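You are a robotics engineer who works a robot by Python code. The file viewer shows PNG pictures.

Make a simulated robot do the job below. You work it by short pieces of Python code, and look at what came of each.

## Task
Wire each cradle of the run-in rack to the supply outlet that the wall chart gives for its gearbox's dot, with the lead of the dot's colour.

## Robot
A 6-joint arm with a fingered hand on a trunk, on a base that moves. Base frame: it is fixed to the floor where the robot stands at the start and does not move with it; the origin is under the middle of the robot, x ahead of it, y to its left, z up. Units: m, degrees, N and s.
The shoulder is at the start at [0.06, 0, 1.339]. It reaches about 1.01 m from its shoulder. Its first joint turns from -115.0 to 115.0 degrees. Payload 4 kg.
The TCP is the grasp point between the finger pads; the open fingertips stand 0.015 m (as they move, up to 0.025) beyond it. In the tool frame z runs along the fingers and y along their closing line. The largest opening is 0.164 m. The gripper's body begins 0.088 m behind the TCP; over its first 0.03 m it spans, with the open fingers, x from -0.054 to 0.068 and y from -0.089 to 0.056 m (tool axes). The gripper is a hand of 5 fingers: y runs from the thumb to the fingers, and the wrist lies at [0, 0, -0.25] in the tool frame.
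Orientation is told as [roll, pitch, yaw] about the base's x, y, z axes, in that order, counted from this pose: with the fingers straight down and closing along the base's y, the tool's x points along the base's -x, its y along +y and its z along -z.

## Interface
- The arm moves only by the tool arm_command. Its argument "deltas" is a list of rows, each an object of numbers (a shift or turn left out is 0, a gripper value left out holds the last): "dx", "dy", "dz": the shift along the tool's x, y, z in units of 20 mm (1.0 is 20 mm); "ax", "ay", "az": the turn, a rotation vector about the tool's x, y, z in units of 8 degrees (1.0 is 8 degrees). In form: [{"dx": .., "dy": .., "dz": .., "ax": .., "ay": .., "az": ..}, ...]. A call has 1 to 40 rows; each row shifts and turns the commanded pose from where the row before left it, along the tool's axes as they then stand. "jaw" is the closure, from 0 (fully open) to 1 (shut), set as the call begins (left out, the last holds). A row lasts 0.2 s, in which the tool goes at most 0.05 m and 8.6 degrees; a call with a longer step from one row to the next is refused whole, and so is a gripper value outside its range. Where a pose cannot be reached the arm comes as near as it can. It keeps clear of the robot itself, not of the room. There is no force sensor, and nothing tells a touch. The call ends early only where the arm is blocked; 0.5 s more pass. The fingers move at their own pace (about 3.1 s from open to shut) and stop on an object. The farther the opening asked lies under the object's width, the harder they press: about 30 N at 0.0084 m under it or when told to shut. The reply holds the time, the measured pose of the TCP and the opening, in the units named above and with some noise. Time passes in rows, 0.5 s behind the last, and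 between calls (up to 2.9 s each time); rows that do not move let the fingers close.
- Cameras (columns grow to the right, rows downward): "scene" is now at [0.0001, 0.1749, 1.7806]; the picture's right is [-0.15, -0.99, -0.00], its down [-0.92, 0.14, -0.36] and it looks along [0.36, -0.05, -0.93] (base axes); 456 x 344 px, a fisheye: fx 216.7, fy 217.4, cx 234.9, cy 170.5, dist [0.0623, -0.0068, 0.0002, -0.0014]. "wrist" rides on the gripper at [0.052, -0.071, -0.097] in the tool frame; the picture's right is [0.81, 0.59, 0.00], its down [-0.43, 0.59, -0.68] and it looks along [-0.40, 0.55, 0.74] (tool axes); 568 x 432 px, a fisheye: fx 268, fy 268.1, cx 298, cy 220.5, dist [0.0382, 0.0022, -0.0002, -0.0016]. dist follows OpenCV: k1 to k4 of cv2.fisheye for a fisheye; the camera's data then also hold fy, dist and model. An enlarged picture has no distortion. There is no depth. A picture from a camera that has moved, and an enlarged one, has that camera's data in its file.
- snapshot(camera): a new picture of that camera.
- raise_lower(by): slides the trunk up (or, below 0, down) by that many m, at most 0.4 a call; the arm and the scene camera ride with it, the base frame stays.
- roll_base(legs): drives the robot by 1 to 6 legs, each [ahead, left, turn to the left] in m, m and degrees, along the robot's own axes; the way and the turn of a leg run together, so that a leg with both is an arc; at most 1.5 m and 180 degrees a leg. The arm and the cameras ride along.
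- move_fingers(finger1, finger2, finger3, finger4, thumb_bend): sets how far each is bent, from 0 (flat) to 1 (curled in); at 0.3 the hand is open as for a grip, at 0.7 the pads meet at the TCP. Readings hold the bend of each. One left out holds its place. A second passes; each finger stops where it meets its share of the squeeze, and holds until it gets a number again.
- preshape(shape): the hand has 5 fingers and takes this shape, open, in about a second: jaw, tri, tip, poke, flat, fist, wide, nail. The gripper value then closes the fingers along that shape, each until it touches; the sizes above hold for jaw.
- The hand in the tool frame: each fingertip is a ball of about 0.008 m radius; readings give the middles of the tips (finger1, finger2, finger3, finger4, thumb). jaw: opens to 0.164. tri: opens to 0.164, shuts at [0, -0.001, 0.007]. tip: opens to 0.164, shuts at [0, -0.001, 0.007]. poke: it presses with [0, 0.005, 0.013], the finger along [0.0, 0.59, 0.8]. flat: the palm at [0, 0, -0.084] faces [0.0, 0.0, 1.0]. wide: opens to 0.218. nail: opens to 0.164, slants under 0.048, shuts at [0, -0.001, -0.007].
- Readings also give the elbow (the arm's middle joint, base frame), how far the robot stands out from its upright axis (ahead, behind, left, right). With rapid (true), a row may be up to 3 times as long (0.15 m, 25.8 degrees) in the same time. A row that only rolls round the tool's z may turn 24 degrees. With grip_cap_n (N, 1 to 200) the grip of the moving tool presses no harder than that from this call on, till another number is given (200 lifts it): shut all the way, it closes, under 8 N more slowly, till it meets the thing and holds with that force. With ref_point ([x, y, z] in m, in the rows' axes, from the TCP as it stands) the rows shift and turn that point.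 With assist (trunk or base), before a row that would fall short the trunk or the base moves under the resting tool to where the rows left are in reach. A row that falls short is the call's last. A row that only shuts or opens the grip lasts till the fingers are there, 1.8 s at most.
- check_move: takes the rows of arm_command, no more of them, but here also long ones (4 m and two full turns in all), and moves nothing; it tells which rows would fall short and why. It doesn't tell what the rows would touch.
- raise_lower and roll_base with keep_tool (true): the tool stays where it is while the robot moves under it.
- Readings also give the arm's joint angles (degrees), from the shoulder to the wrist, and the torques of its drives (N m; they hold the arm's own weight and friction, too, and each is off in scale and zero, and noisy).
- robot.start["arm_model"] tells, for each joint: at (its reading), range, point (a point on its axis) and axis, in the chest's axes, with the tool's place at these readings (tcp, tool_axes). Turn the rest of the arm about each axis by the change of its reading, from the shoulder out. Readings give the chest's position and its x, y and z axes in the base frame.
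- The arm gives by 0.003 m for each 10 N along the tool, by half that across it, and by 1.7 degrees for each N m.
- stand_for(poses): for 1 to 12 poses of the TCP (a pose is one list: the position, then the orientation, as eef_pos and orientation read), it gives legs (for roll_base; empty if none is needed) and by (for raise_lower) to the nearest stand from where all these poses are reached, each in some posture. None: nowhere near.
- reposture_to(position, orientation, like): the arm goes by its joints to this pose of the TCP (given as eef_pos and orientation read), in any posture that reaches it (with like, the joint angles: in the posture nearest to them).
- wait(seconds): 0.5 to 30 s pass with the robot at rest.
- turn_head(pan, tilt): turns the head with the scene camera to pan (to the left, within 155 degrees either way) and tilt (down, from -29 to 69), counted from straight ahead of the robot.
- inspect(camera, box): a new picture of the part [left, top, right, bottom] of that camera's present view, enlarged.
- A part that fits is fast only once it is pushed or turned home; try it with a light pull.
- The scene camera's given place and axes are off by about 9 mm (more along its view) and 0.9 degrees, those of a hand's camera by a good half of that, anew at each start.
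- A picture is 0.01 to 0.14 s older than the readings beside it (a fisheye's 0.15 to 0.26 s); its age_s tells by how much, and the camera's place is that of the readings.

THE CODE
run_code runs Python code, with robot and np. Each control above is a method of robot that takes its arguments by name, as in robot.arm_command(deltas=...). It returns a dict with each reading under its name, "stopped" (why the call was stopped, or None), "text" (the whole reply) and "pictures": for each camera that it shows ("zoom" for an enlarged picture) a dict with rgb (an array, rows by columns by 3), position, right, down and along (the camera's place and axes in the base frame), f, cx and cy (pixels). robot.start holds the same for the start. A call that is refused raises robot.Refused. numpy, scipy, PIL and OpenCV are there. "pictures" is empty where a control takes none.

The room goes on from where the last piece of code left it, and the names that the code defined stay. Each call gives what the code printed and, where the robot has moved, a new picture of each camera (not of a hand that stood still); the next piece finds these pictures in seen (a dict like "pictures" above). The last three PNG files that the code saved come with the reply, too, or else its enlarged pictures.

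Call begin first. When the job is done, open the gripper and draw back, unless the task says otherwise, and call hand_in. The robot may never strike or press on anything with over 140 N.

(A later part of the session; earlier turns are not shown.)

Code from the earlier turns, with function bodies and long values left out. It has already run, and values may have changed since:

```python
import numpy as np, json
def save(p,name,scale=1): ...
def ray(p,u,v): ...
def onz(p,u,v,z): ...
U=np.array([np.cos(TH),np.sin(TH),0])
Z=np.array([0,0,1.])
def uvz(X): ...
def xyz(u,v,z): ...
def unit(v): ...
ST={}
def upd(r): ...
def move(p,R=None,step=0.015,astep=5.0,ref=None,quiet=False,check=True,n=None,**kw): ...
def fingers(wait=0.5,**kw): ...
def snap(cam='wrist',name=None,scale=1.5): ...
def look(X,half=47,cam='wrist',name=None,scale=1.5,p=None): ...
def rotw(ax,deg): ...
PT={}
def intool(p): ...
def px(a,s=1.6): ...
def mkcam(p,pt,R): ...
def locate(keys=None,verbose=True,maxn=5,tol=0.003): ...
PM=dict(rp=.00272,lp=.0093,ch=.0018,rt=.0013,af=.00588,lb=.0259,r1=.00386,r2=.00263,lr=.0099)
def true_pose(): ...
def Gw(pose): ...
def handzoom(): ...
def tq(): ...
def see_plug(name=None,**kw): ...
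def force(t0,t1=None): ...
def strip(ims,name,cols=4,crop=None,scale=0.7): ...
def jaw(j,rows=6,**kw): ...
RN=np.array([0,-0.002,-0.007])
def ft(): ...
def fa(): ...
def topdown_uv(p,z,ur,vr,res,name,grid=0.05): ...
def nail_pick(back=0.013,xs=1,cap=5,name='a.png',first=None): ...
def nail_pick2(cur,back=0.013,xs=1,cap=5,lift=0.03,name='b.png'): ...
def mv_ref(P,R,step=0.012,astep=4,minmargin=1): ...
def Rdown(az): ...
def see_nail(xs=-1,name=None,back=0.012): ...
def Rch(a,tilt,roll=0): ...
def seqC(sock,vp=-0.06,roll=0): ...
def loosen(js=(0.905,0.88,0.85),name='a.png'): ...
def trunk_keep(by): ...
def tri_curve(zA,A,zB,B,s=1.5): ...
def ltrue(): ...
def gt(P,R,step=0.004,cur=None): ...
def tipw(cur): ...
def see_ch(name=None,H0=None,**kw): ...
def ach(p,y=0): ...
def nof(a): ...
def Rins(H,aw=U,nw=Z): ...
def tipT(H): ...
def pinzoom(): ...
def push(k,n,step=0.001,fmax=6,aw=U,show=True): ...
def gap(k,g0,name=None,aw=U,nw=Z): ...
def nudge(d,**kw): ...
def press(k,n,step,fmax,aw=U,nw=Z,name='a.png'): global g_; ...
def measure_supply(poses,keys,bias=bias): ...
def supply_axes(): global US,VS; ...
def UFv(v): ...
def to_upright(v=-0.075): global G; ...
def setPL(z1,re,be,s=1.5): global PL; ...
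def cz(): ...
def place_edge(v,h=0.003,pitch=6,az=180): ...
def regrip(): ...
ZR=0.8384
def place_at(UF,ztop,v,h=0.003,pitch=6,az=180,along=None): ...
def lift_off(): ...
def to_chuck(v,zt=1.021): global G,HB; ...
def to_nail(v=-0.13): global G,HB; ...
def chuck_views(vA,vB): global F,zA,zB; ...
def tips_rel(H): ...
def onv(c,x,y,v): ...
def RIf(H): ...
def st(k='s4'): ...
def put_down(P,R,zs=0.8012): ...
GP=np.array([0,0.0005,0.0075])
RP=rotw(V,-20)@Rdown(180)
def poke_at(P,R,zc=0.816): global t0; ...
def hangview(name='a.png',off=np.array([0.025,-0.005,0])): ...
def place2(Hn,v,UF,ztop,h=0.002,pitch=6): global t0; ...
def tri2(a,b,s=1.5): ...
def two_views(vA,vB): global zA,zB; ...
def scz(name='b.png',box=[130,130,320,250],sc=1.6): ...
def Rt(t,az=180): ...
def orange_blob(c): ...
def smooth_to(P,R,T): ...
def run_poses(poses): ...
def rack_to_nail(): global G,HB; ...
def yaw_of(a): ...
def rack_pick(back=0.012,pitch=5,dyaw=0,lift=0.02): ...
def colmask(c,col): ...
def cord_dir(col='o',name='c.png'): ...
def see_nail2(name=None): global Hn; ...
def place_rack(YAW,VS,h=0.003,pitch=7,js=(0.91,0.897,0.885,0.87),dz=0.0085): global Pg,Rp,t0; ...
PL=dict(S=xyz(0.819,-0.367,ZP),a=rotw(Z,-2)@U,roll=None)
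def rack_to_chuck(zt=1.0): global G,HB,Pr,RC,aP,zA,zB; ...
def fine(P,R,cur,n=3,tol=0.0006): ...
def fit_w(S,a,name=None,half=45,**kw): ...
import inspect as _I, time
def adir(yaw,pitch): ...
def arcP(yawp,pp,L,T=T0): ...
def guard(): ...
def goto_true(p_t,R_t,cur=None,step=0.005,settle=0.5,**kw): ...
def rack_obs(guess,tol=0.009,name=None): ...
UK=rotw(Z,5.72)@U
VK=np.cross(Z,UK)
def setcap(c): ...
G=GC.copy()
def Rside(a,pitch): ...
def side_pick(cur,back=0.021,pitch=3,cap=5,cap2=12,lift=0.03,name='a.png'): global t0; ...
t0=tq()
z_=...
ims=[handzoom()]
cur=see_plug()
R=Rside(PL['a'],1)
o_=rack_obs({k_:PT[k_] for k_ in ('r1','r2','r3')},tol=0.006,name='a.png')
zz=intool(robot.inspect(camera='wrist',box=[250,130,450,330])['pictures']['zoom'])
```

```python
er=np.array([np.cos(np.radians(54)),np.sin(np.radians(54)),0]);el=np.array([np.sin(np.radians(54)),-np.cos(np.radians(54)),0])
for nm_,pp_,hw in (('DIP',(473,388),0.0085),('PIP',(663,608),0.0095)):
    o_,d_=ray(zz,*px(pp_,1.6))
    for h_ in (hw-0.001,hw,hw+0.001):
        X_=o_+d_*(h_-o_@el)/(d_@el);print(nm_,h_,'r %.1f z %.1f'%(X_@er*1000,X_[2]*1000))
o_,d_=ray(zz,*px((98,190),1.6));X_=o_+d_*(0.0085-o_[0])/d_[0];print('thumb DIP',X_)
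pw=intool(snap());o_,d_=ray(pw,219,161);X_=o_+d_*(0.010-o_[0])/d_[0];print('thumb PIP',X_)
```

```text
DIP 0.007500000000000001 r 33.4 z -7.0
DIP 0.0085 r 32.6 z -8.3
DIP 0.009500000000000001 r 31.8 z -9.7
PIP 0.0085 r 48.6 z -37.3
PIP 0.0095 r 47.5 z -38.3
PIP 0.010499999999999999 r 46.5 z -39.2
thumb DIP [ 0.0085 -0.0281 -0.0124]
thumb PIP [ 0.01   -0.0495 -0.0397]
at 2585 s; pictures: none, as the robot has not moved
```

```python
def Rside(a,pitch,th=190):
    a=unit([a[0],a[1],0]);return rotw(np.cross(Z,a),-pitch)@Rdown(yaw_of(a)+th)
def rack_clear(P,R,rt=0.022):
    """least distance of the bent fingers' links from the rack's front top edge (mm), tips at radius rt"""
    out=[]
    for ang in (54,126,270):
        e=np.array([np.cos(np.radians(ang)),np.sin(np.radians(ang)),0]);pts=[(rt,0.007),(rt+0.0156,-0.0083),(0.0475+0.55*(rt-0.017),-0.0383),(0.042,-0.085)];m=1
        for (r0,z0),(r1,z1) in zip(pts[:-1],pts[1:]):
            for s in np.linspace(0,1,8):
                X=P+R@((r0+s*(r1-r0))*e+np.array([0,0,z0+s*(z1-z0)])-G);du=-((X-PT['r2'])@UK+0.0278);dz=X[2]-ZR
                m=min(m,np.hypot(max(du,0),max(dz,0))-0.0095)
        out.append(round(m*1000,1))
    return out
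def down_to(zt,n=7):
    for i in range(n):
        z=np.mean([Gw(true_pose())[2] for _ in range(2)])
        if z<zt+0.0003: break
        nudge(-min(0.001,z-zt+0.0002)*Z)
    return z
R=Rside(PL['a'],5);print(uvz(R[:,2]),R.T@PL['a'],rack_clear(PL['S']-0.02*PL['a']+0.003*Z,R,0.021),rack_clear(PL['S']-0.02*PL['a']+0.003*Z,Rside(PL['a'],3,180),0.024))
fingers(finger2=0.62,finger3=0.62,thumb_bend=0.62,wait=0.5)
mv_ref(PL['S']-0.02*PL['a']+0.03*Z,R,step=0.01);upd(robot.wait(seconds=0.5));cur=see_plug(rng_px=50)
fingers(finger2=0.635,finger3=0.64,thumb_bend=0.635,wait=0.5)
R=Rside(PL['a'],5);goto_true(PL['S']-0.02*PL['a']+0.014*Z-R@G,R,cur,step=0.005,quiet=True,ref=G);cur=see_plug()
R=Rside(PL['a'],5);t0=tq();goto_true(PL['S']-0.02*PL['a']+0.006*Z-R@G,R,cur,step=0.003,ref=G);print(ft(),force(t0).round(1))
print(down_to(0.8104),force(t0).round(1),ft());ims=[handzoom()]
fingers(finger2=0.655,finger3=0.655,thumb_bend=0.658,wait=0.3);print(ft());ims.append(handzoom())
setcap(5);fingers(finger2=0.70,finger3=0.70,thumb_bend=0.70,wait=0.7);print(ft(),ST['r']['bend'],force(t0).round(1));ims.append(handzoom())
move(ST['cp_']+0.010*Z,step=0.003,quiet=True);ims.append(handzoom());print(ft());strip(ims,'a.png',cols=4,scale=0.75)
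```

```text
[ 0.08   -0.0346 -0.9962] [-0.9811 -0.173   0.0872] [np.float64(37.3), np.float64(-1.0), np.float64(38.2)] [np.float64(34.1), np.float64(-7.4), np.float64(42.9)]
G [ 0.7744 -0.4028  0.8385] err mm [0.2 2.2 1.3] deg [-0.15 -0.35  0.05] q [-27.7  43.    0.   91.5  -2.6  40.4 -77.9]
plug [ 0.7919 -0.4121  0.8072] [ 0.9171 -0.3987 -0.0045] score 45.4 76 [-0.92  0.19 -0.41] [-0.3  0.1]
plug [ 0.7913 -0.4131  0.8072] [ 0.9182 -0.396  -0.01  ] score 41.1 95 [-0.12 -0.17  1.05] [-0.6 -0.2]
G [ 0.7735 -0.4037  0.8144] err mm [0.6 0.7 2.3] deg [-0.2  -0.31 -0.11] q [-27.8  45.7   0.   91.   -2.8  38.4 -77.6]
[[13.1, 18.4, 6.9], [-11.2, 16.6, 7.0], [-0.2, -22.2, 7.7]] [ 0.   0.2 -0. ]
0.8106537307370322 [-0.6  0.2  0.5] [[13.1, 18.4, 6.9], [-10.7, 16.8, 6.6], [-0.2, -22.2, 7.7]]
Traceback (most recent call last):
  File "code309", line 27, in <module>
    fingers(finger2=0.655,finger3=0.655,thumb_bend=0.658,wait=0.3);print(ft());ims.append(handzoom())
    ~~~~~~~^^^^^^^^^^^^^^^^^^^^^^^^^^^^^^^^^^^^^^^^^^^^^^^^^^^^^^^
  File "code12", line 29, in fingers
    if wait: r=robot.wait(seconds=wait)
               ~~~~~~~~~~^^^^^^^^^^^^^^
Refused: 0.3 is not a number from 0.5 to 30
at 2595 s; pictures: scene, wrist, 4787_zoom.png, 4793_zoom.png, 4804_zoom.png
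```

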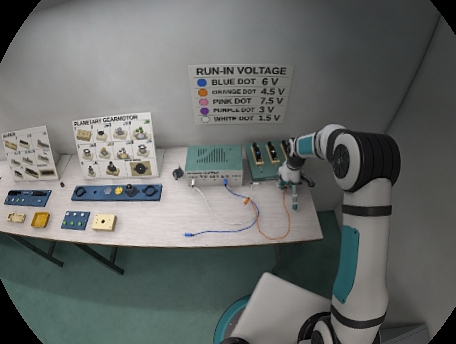

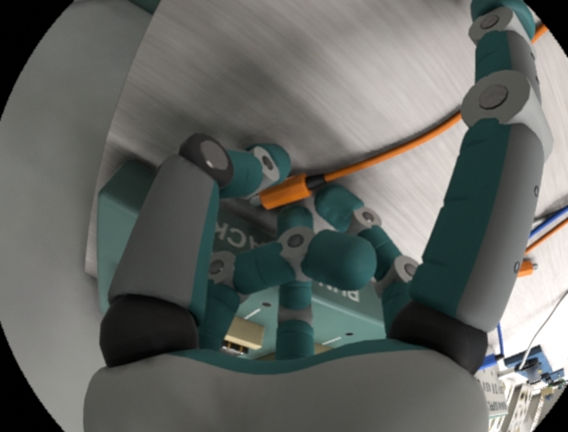

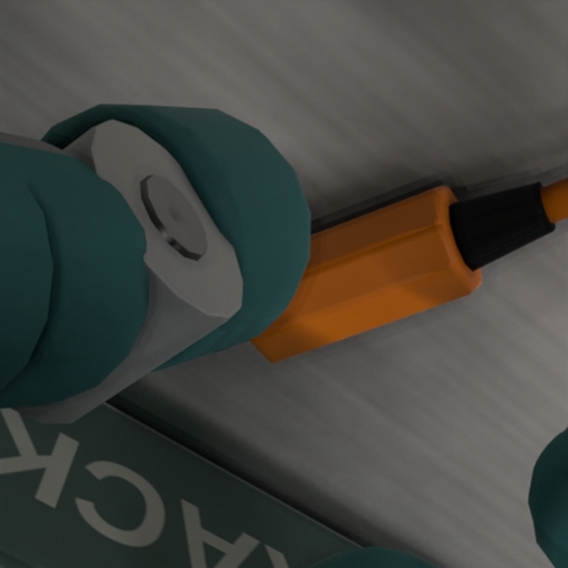

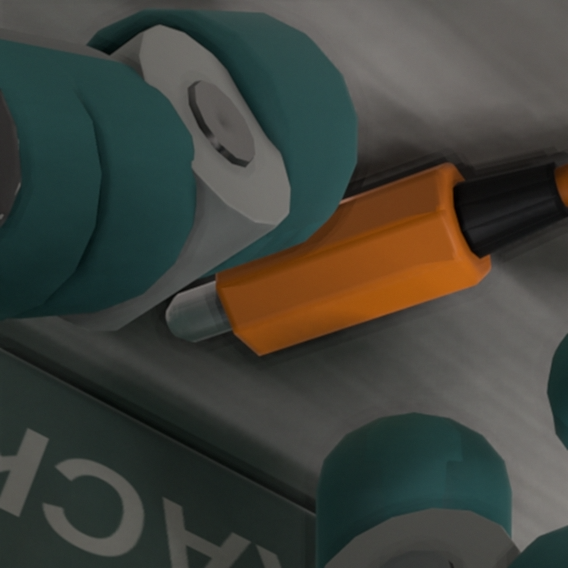

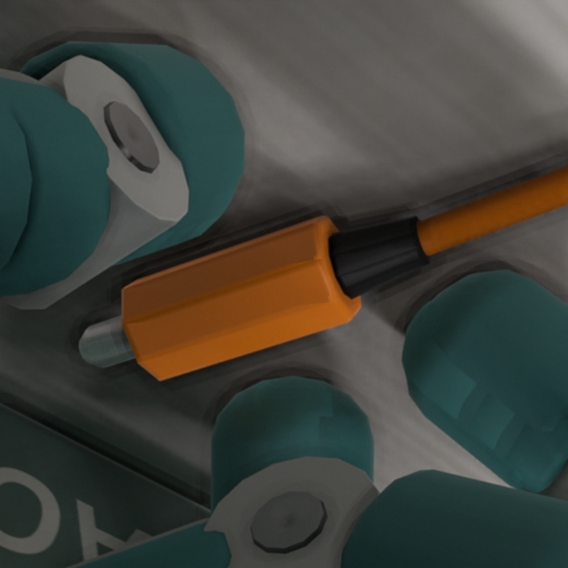

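```python
upd(robot.wait(seconds=0.5));print(ft());ims=[handzoom()]
setcap(5);fingers(finger2=0.70,finger3=0.70,thumb_bend=0.70,wait=0.7);print(ft(),ST['r']['bend'],force(t0).round(1));ims.append(handzoom())
move(ST['cp_']+0.005*Z,step=0.002,quiet=True);ims.append(handzoom());print(ft())
move(ST['cp_']+0.007*Z,step=0.003,quiet=True);ims.append(handzoom());print(ft());strip(ims,'a.png',cols=4,scale=0.75)
```

```text
[[10.6, 14.9, 7.5], [-11.0, 15.5, 6.2], [0.1, -18.1, 7.3]]
[[9.1, 13.2, 7.1], [-8.5, 11.1, 7.3], [-0.1, -10.3, 7.4]] [0.0, 0.66, 0.67, 1.0, 0.69] [-0.3 -0.5  1.9]
[[8.6, 11.3, 6.9], [-8.1, 11.0, 7.9], [-0.1, -7.8, 5.7]]
[[8.6, 11.3, 6.9], [-4.4, 6.6, 6.3], [-0.2, -8.1, 6.7]]
at 2600 s; pictures: scene, wrist, a.png
```

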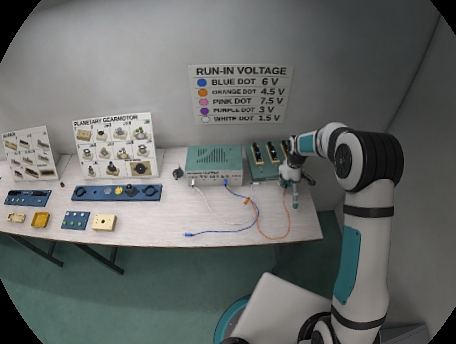

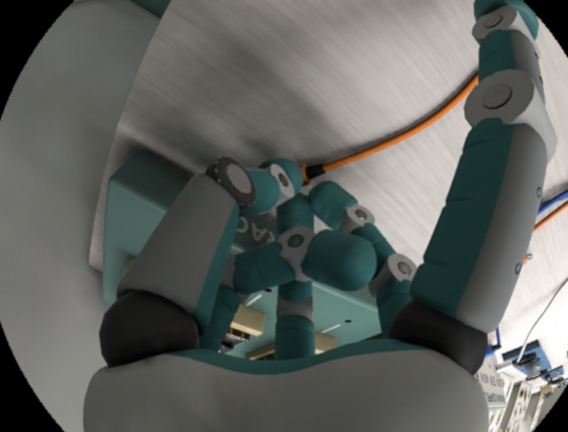

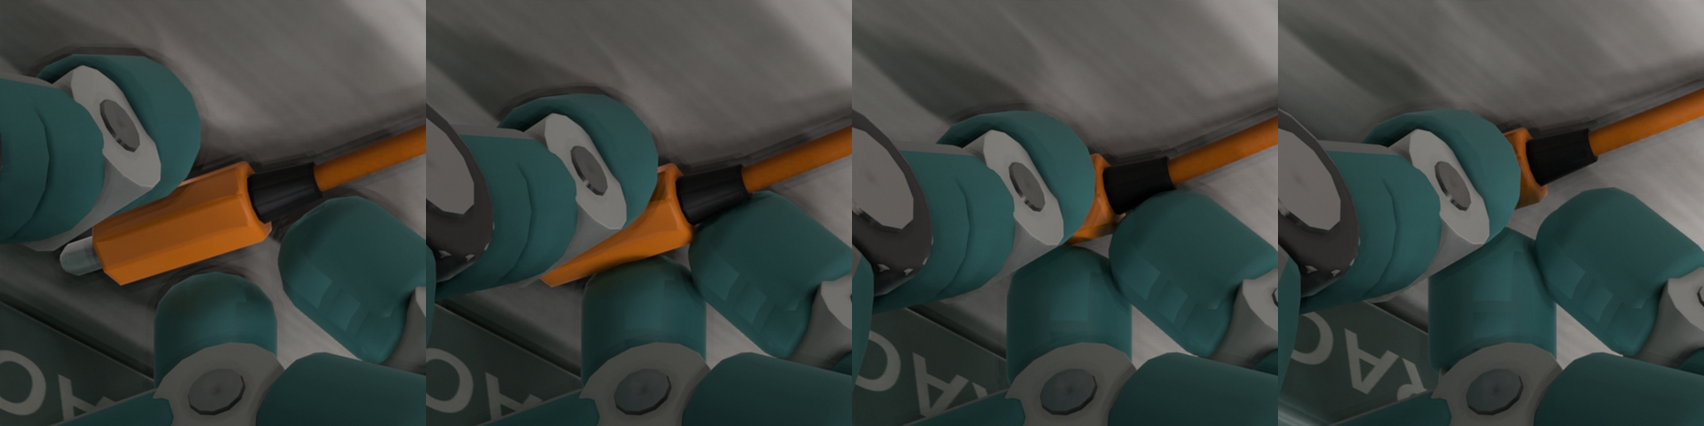

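```python
setcap(200);fingers(finger2=0.6,finger3=0.6,thumb_bend=0.6,wait=0.5)
move(ST['cp_']+0.06*Z-0.015*U,step=0.012,quiet=True)
mv_ref(xyz(0.70,-0.50,0.96),Rdown(170),step=0.015);upd(robot.wait(seconds=0.5))
zs=robot.inspect(camera='scene',box=[165,120,335,255])['pictures']['zoom']
topdown_uv(zs,0.804,(0.48,0.90),(-0.54,0.08),0.0006,'a.png');print(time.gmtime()[3:5])
```

```text
G [ 0.6987 -0.4996  0.9612] err mm [-1.3  0.4  1.2] deg [-0.32 -0.16  0.1 ] q [-16.5  26.6   0.   98.1  -0.1  54.9 -94.4]
(6, 42)
at 2607 s; pictures: scene, wrist, a.png
```

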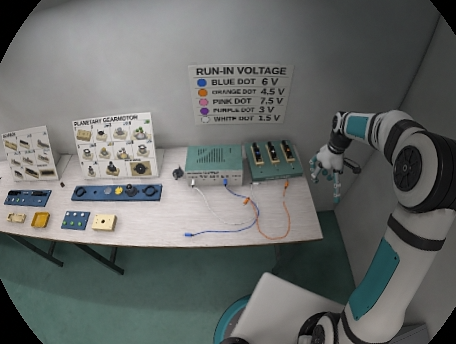

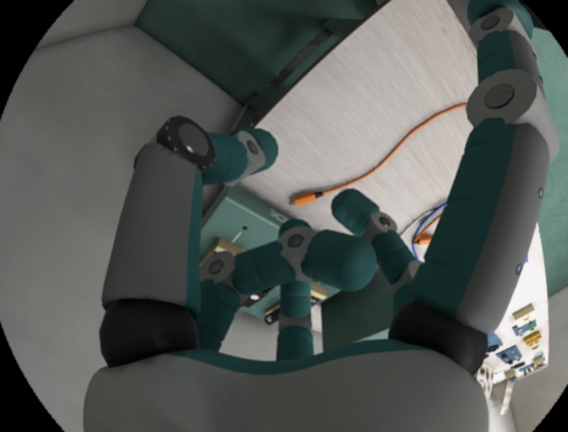

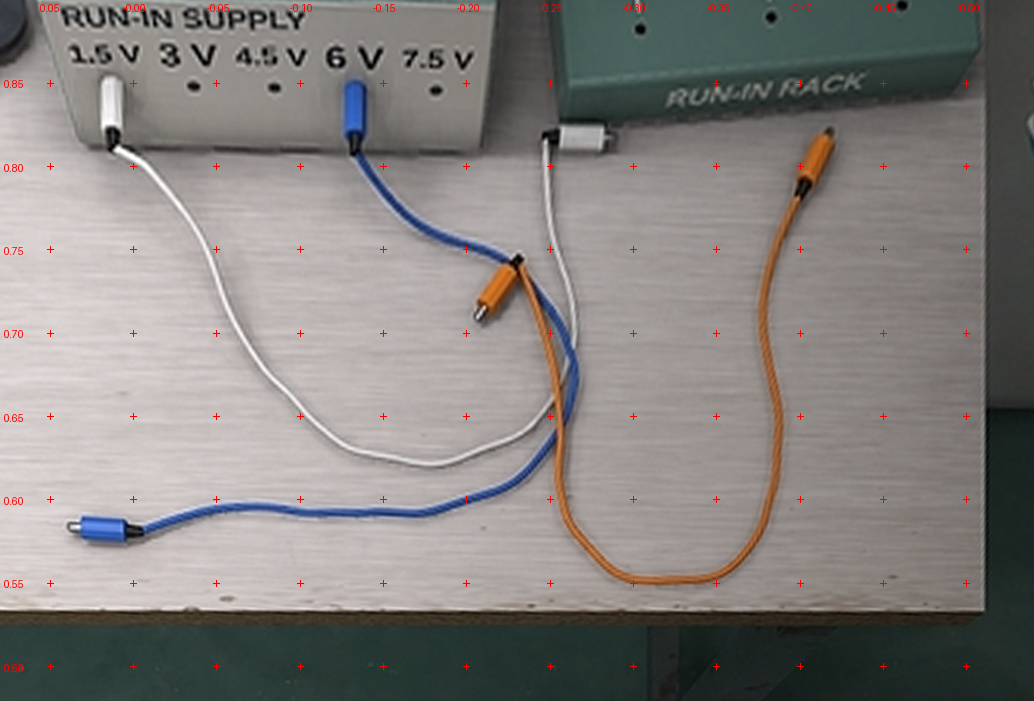

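```python
fingers(finger2=0.45,finger3=0.45,thumb_bend=0.45,finger4=0.3,wait=3)
upd(robot.preshape(shape='poke'));upd(robot.wait(seconds=2.5));G=GP.copy();print(fa())
print([uvz(RP[:,i]) for i in range(3)])
mv_ref(xyz(0.72,-0.40,0.90),RP,step=0.012);upd(robot.wait(seconds=0.5))
pc=locate();zA=mkcam(look(xyz(0.75,-0.40,0.805),70,p=pc,name='a.png'),*pc['tool'])
```

```text
[[25, -9, -33], [16, 21, -31], [-15, 22, -32], [-26, -8, -31], [0, -1, 6]]
[array([-0.9397,  0.    , -0.342 ]), array([0., 1., 0.]), array([ 0.342 ,  0.    , -0.9397])]
G [ 0.7201 -0.3984  0.9001] err mm [0.  1.7 0.1] deg [-0.28 -0.22 -0.27] q [-26.6  23.2   0.  116.9   3.8  19.4 -97.4]
locate ['s5', 'r1', 'r3'] corr mm [-1.12  0.11 -0.52] deg [-0.008  0.02   0.037] res 0.4
at 2618 s; pictures: scene, wrist, a.png
```

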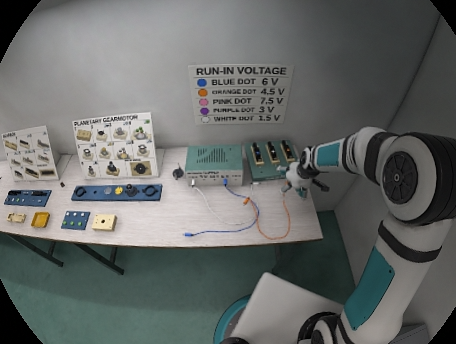

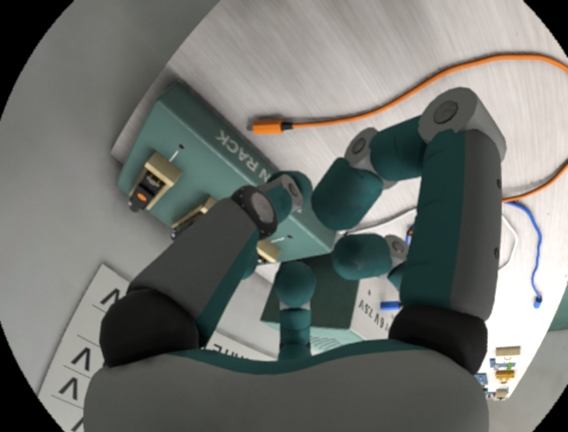

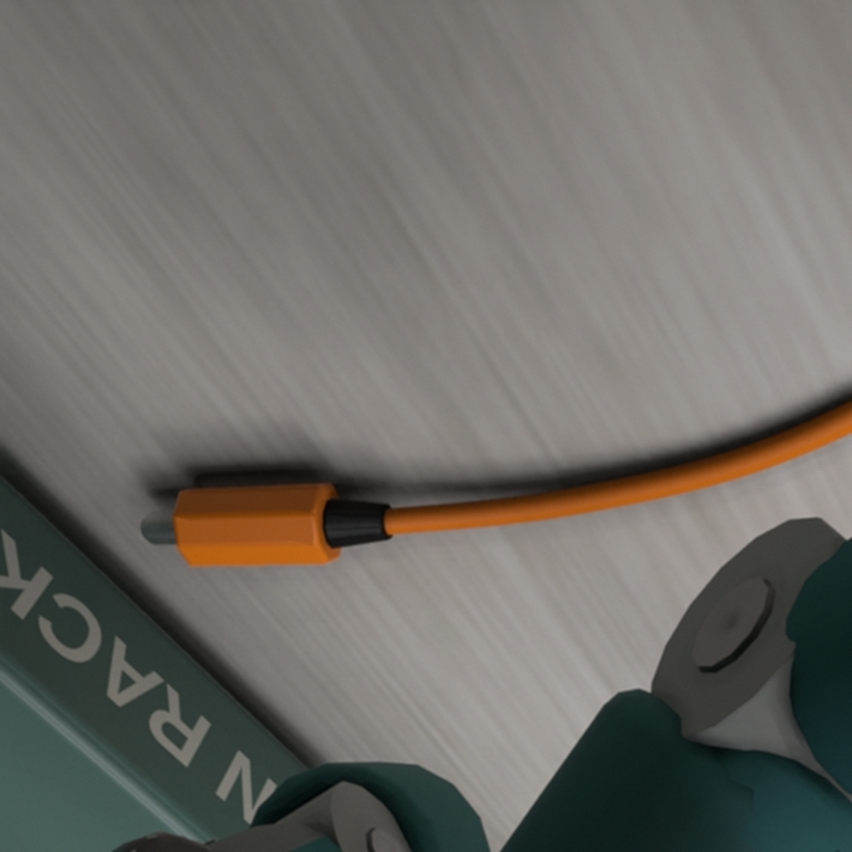

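```python
Pc=onz(zA,*px((445,519),1.5),0.8058);print(uvz(Pc))
poke_at(Pc,RP)
ims=[snap()]
for d_ in (xyz(-0.014,0.018,0),xyz(-0.008,0.02,0),xyz(-0.003,0.015,0)):
    move(ST['cp_']+d_,step=0.005,quiet=True);ims.append(snap());print(uvz(Gw(true_pose())),force(t0).round(1))
move(ST['cp_']+0.05*Z,step=0.01,quiet=True);upd(robot.wait(seconds=0.5))
strip(ims,'a.png',cols=4,scale=0.75)
pc=locate();save(pc,'b.png',1.5)
```

```text
[ 0.751  -0.3924  0.8058]
G [ 0.7506 -0.3912  0.8413] err mm [-0.4  1.2  1.3] deg [-0.21 -0.03 -0.17] q [-27.7  33.9   0.  110.8   3.5  15.  -96.2]
ring [ 751.  -392.7  815.4] want [ 751.  -392.4  816. ]
poke [ 0.7527 -0.393   0.812 ] [-0.3 -0.2  1.9] 0.005
[ 0.7386 -0.376   0.8117] [ 0.  -1.3  4.3]
[ 0.7303 -0.3551  0.8121] [ 0.1 -1.3  3.5]
[ 0.7266 -0.34    0.8122] [-0.7 -1.5  5.7]
locate ['s3', 's5', 'r2', 'r3'] corr mm [ 0.26  0.17 -0.55] deg [-0.044  0.001  0.09 ] res 1.1
at 2631 s; pictures: scene, wrist, a.png, b.png
```

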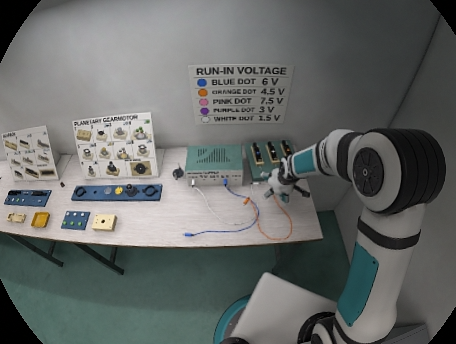

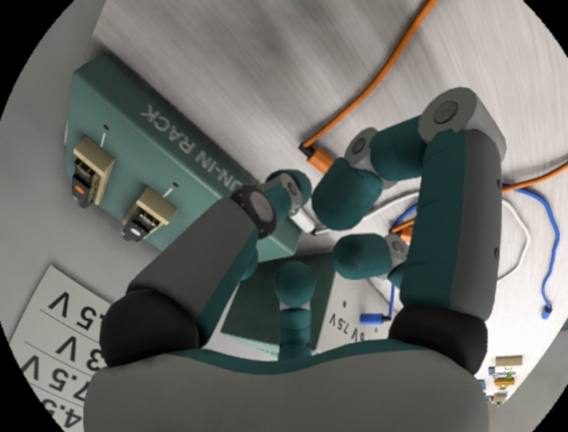

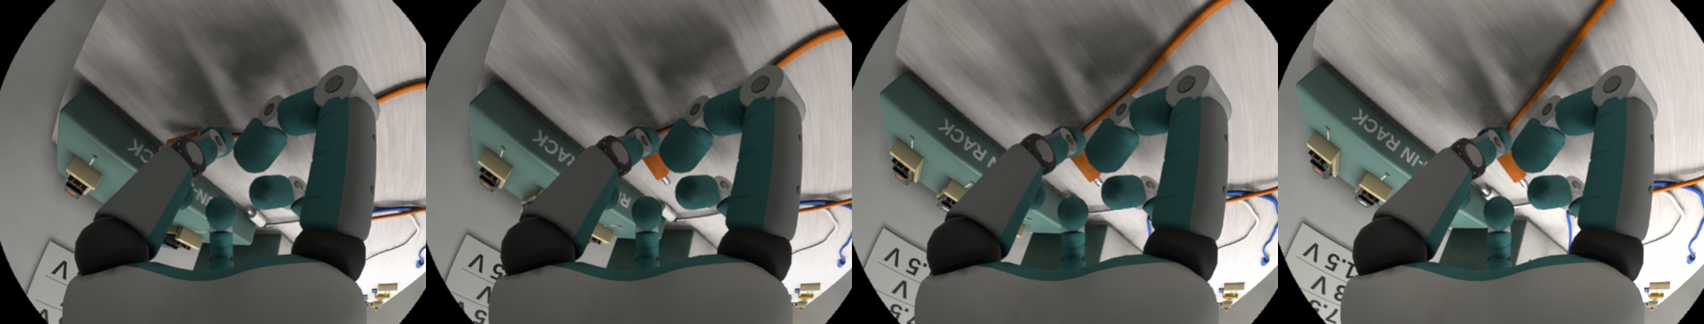

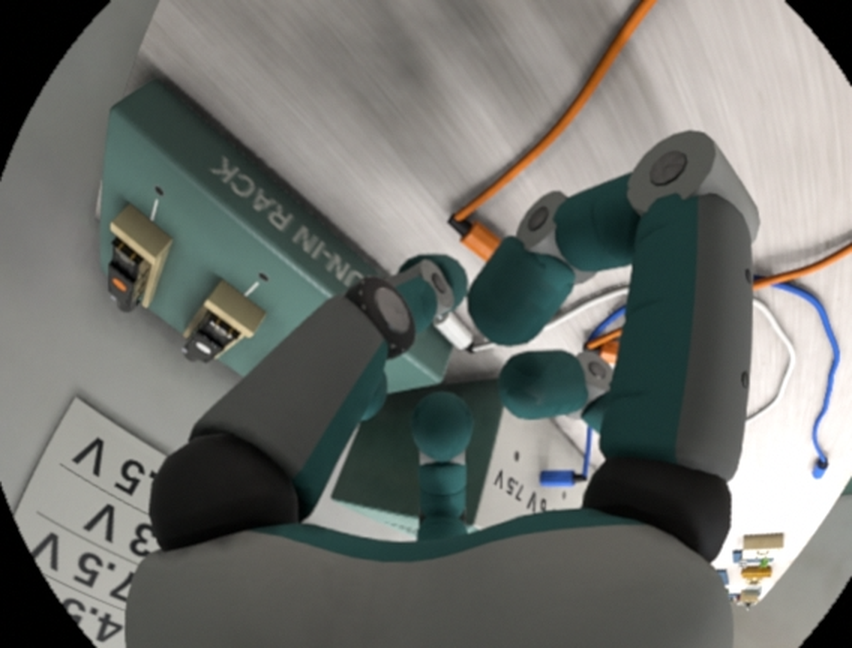

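```python
mv_ref(xyz(0.72,-0.33,0.93),Rdown(165),step=0.012)
upd(robot.preshape(shape='nail'));jaw(0.85,14,grip_cap_n=200);upd(robot.wait(seconds=1));G=RN.copy();HB=[240,140,360,260];print(fa())
pc=locate();save(pc,'a.png',1.5)
topdown_uv(pc,0.806,(0.58,0.86),(-0.48,-0.14),0.0004,'b.png')
```

```text
G [ 0.7204 -0.3292  0.9288] err mm [ 0.5  0.8 -1.2] deg [-0.16  0.11  0.  ] q [-34.4  30.1   0.   97.8  -0.2  52.1 -71.6]
[[111, -36, -10], [13, 17, -7], [-12, 16, -8], [-112, -36, -11], [0, -20, -8]]
locate ['r1', 'r3'] corr mm [-0.49 -0.08 -0.18] deg [-0.015  0.013  0.016] res 0.3
at 2640 s; pictures: scene, wrist, a.png, b.png
```

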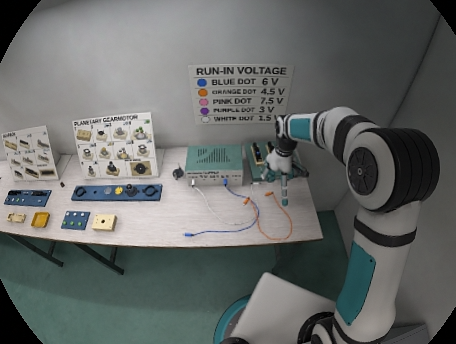

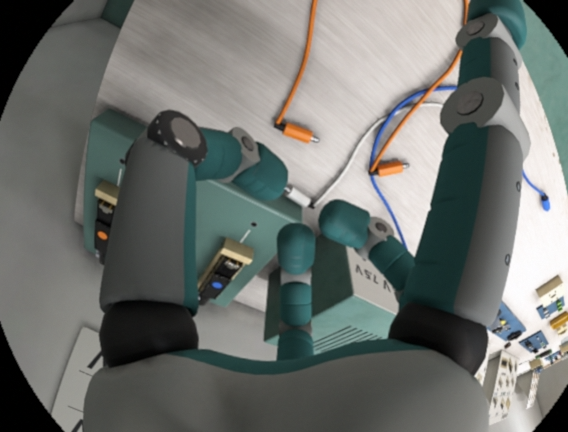

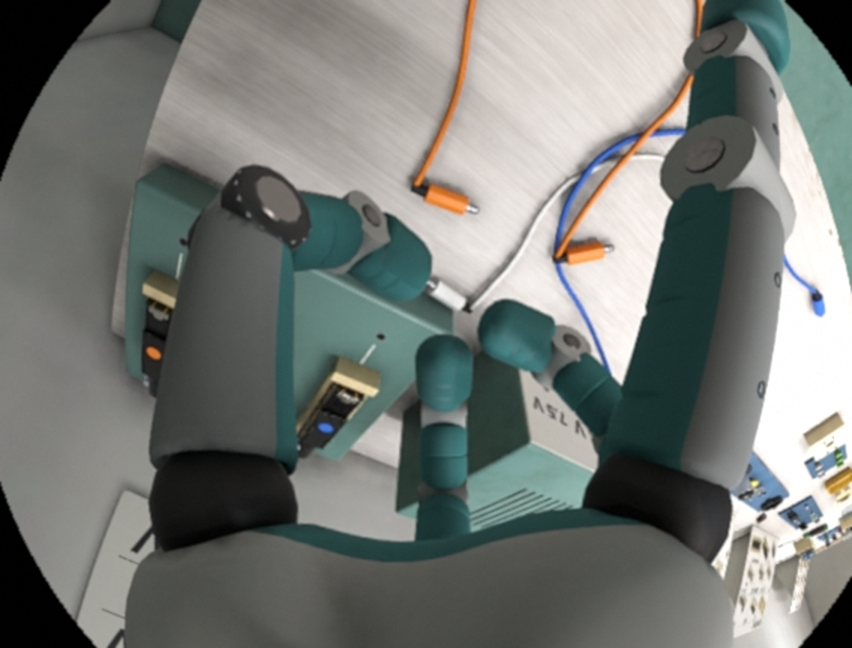

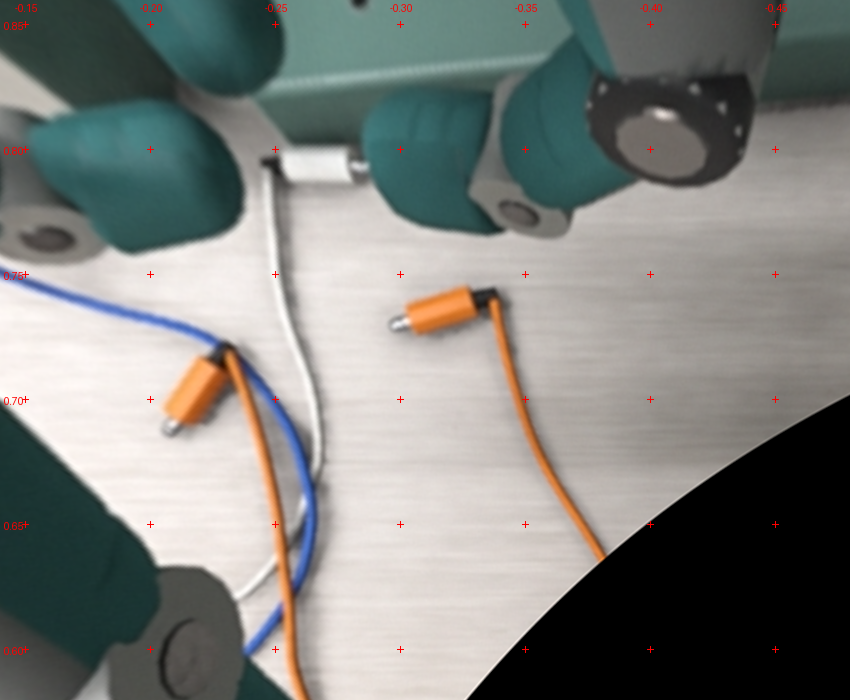

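```python
ZP=0.8072;PL.update(S=xyz(0.7328,-0.3030,ZP),a=rotw(Z,105)@U,roll=None)
mv_ref(xyz(0.725,-0.32,0.90),Rdown(105),step=0.012,astep=5)
cur=nail_pick(back=0.012,xs=1,first=dict(rng_px=50,sig=(.004,.0007,.004),rots=(-9,-6,-3,0,3,6,9)))
```

```text
G [ 0.7257 -0.32    0.8996] err mm [ 0.7 -0.  -0.4] deg [-0.29  0.12 -0.1 ] q [-35.5  35.3   0.   96.8  -0.4  47.9 -10. ]
G [ 0.7378 -0.314   0.8426] err mm [1.9 0.6 0.4] deg [-0.3   0.02  0.  ] q [-36.   42.4   0.   94.2  -0.4  43.3  -9.6]
plug [ 0.7306 -0.2996  0.8072] [-0.2984  0.9545  0.001 ] score 40.3 66 [ 3.85 -0.15 -1.14] [ 0.1 -2.4]
at 2645 s; pictures: scene, wrist, a.png
```

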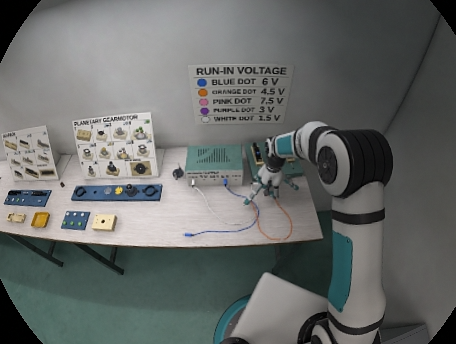

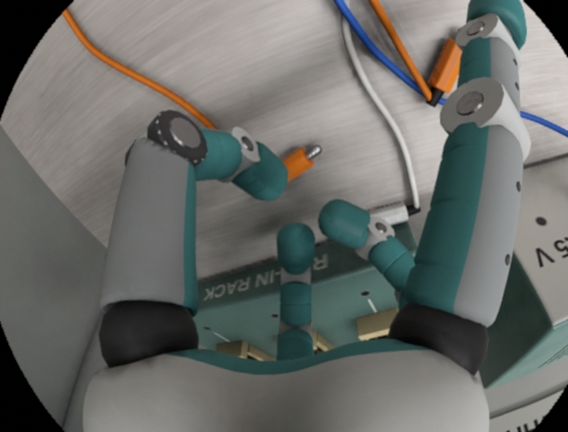

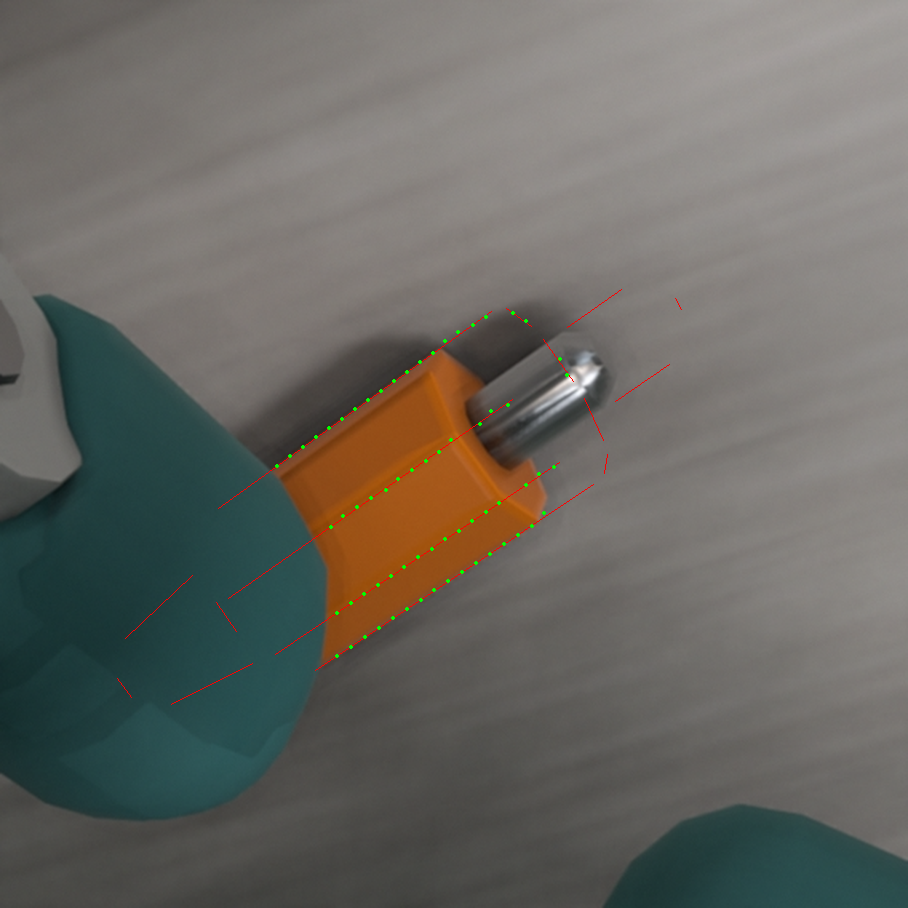

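```python
PL['S']=PL['S']-0.005*PL['a'];cur=see_plug('c.png',rng_px=12,sig=(.001,.0005,.002),rots=(-2,0,2))
_see_plug0=see_plug
def see_plug(name=None,**kw):
    k=dict(rng_px=22,sig=(.0015,.0005,.002));k.update(kw);return _see_plug0(name,**k)
nail_pick2(cur,back=0.013,xs=1,cap=5,lift=0.03)
Hn=dict(S=np.array([0.013,-0.002,-0.005]),a=np.array([1.,0,0]));see_nail2('a.png')
```

```text
plug [ 0.7321 -0.3043  0.8072] [-0.3004  0.9538  0.0025] score 39.0 58 [-0.01 -0.03  0.03] [ 0.1 -0.1]
plug [ 0.7313 -0.3047  0.8072] [-0.3008  0.9537  0.0017] score 58.1 89 [ 0.07  0.42 -1.18] [ 0.1 -0. ]
G [ 0.7357 -0.3164  0.811 ] err mm [ 0.7  1.  -0. ] deg [-0.09  0.22  0.03] q [-35.6  45.9   0.   93.7   0.2  40.4 -13.3]
1.0 cmd z 0.8100 [ 0.7365 -0.3175  0.8108] [ 0.  -0.1  0.1] [-0.17  0.02 -0.01]
2.0 cmd z 0.8090 [ 0.7356 -0.318   0.8093] [-0.2  0.1  0.2] [-0.15 -0.05 -0.06]
3.0 cmd z 0.8080 [ 0.7354 -0.3183  0.8079] [-0.4 -0.2  1. ] [ 0.48 -0.02 -0.1 ]
4.0 cmd z 0.8070 [ 0.7355 -0.3181  0.8078] [-0.  -0.2  0.4] [ 0.04  0.02 -0.02]
5.0 cmd z 0.8060 [ 0.7359 -0.3182  0.8079] [0.3 0.3 1.7] [ 1.26 -0.01  0.09]
6.0 cmd z 0.8050 [ 0.7362 -0.3182  0.8075] [-0.3 -0.3  4.7] [ 2.97  0.01 -0.08]
0.0136 [[7.9, 11.8, -7.6], [-7.9, 11.6, -8.3], [-0.3, -13.8, -8.1]] [-1.5  0.4  7.6]
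G [ 0.7359 -0.3172  0.8342] err mm [ 0.9  0.2 -0.8] deg [0.01 0.02 0.13] q [-35.5  43.2   0.   94.2   0.2  42.5 -13.3]
0.0132 [[7.7, 11.0, -9.2], [-8.1, 11.0, -8.7], [0.2, -14.4, -7.9]]
in nail [13.3 -2.3 -8.4] [ 0.998 -0.027 -0.055] 25.6 62
at 2655 s; pictures: scene, wrist, c.png, b.png, a.png
```

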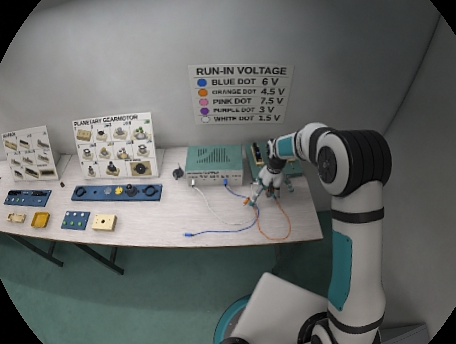

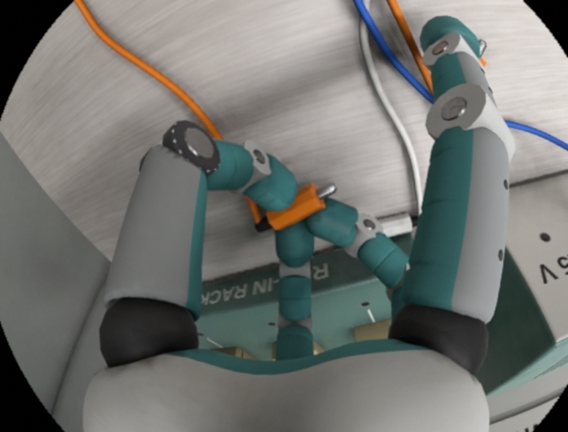

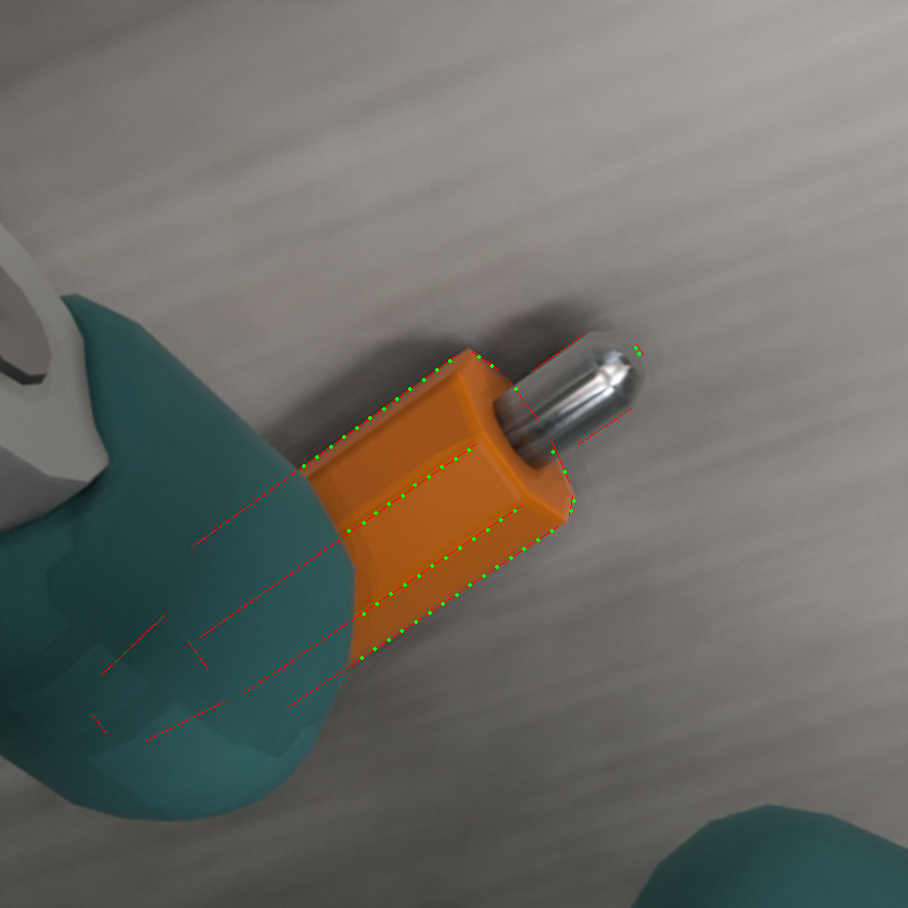

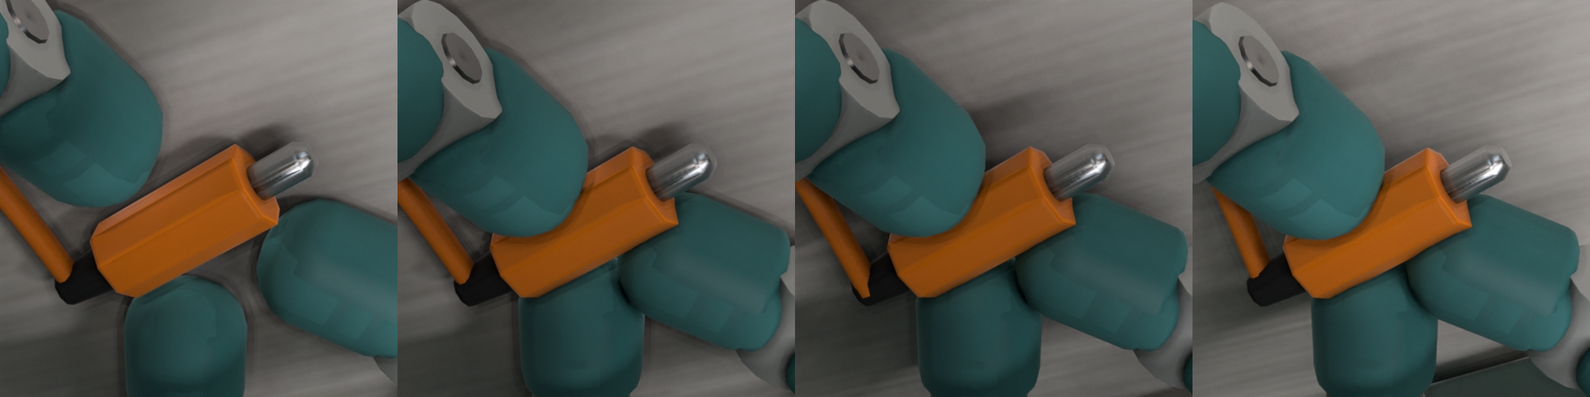

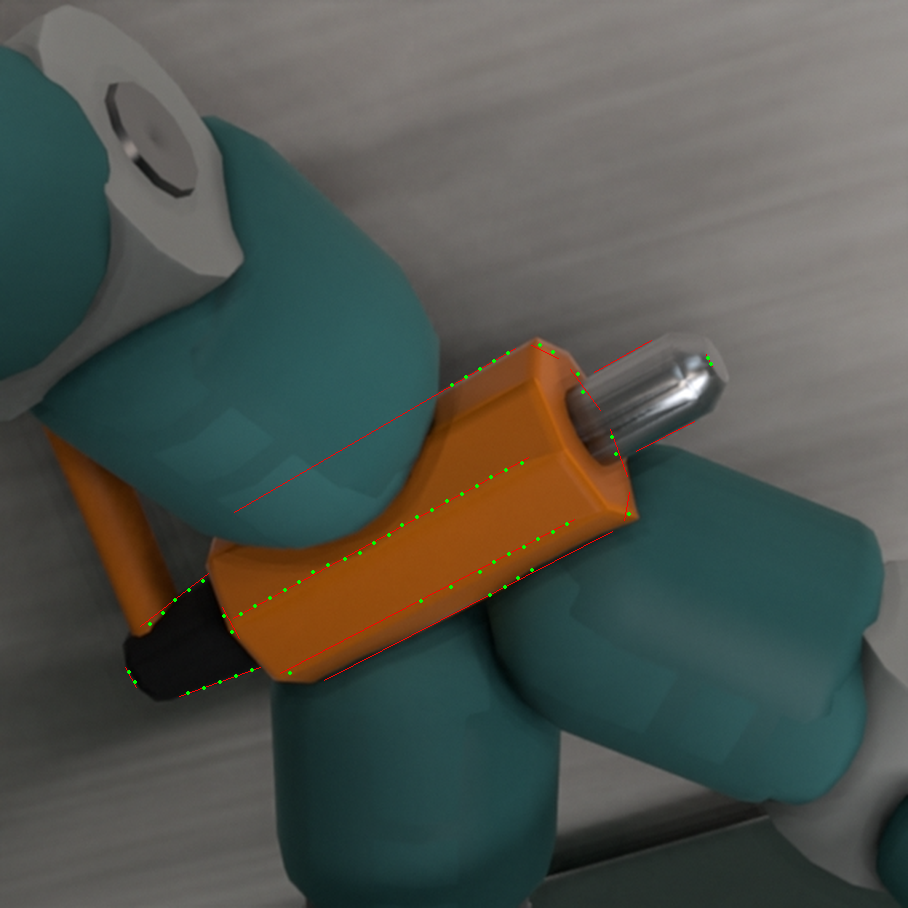

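```python
FACE=PT['r2']-0.0278*UK   # point of the rack's front top edge on the line of r2
def stage_pose(lat,h,pitch=7,yaw=5.72,dz=0.0085):
    th=np.degrees(np.arctan2(Hn['a'][1],Hn['a'][0]));R=Rside(rotw(Z,yaw)@U,pitch,th)
    rear=Hn['S']-PM['lb']*Hn['a'];off=R@(RN-rear);off[2]=0
    return FACE+lat*VK-h*UK+dz*Z+off,R
def kuv(X): return (np.array([(X-FACE)@UK,(X-FACE)@VK,(X-FACE)[2]])*1000).round(1)
Pg,Rp=stage_pose(0.002,0.001)
print(uvz(Pg),[kuv(Pg+Rp@(np.array(f_)/1000-RN)) for f_ in ((92,-30,4),(112,-37,-10),(-92,-30,4))])
mv_ref(xyz(0.75,-0.35,0.865),Rdown(85),step=0.008,astep=4)
mv_ref(xyz(0.77,-0.365,0.885),Rside(rotw(Z,30)@U,5,0),step=0.008,astep=4)
mv_ref(Pg+0.03*Z-0.005*UK,Rp,step=0.006,astep=3);upd(robot.wait(seconds=0.8))
pc=locate();save(pc,'a.png',1.5);see_nail2()
save(robot.inspect(camera='scene',box=[230,150,330,250])['pictures']['zoom'],'b.png',1.5)
```

```text
[ 0.8231 -0.37    0.8469] [array([104.8,  27.5,   8.9]), array([123.1,  34. ,  25.2]), array([-77.7,  32.6, -13.5])]
G [ 0.7501 -0.3499  0.8634] err mm [ 0.1  0.1 -1.6] deg [ 0.   0.  -0.1] q [-32.2  41.9   0.   91.3   0.1  46.8   6.4]
G [ 0.7701 -0.3638  0.8853] err mm [0.1 1.2 0.3] deg [-0.13  0.18 -0.21] q [-29.6  39.8   0.   91.5   3.4  44.4  56.6]
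G [ 0.8187 -0.3706  0.8756] err mm [ 0.5 -0.1 -1.2] deg [-0.38  0.1  -0.09] q [-29.9  45.6   0.   82.6   0.7  44.6  84.5]
locate ['r2'] corr mm [-0.68  0.72 -0.3 ] deg [0.004 0.002 0.002] res 0.2
in nail [12.8 -3.1 -7.6] [ 0.997 -0.039 -0.073] 28.8 63
at 2664 s; pictures: scene, wrist, a.png, b.png
```

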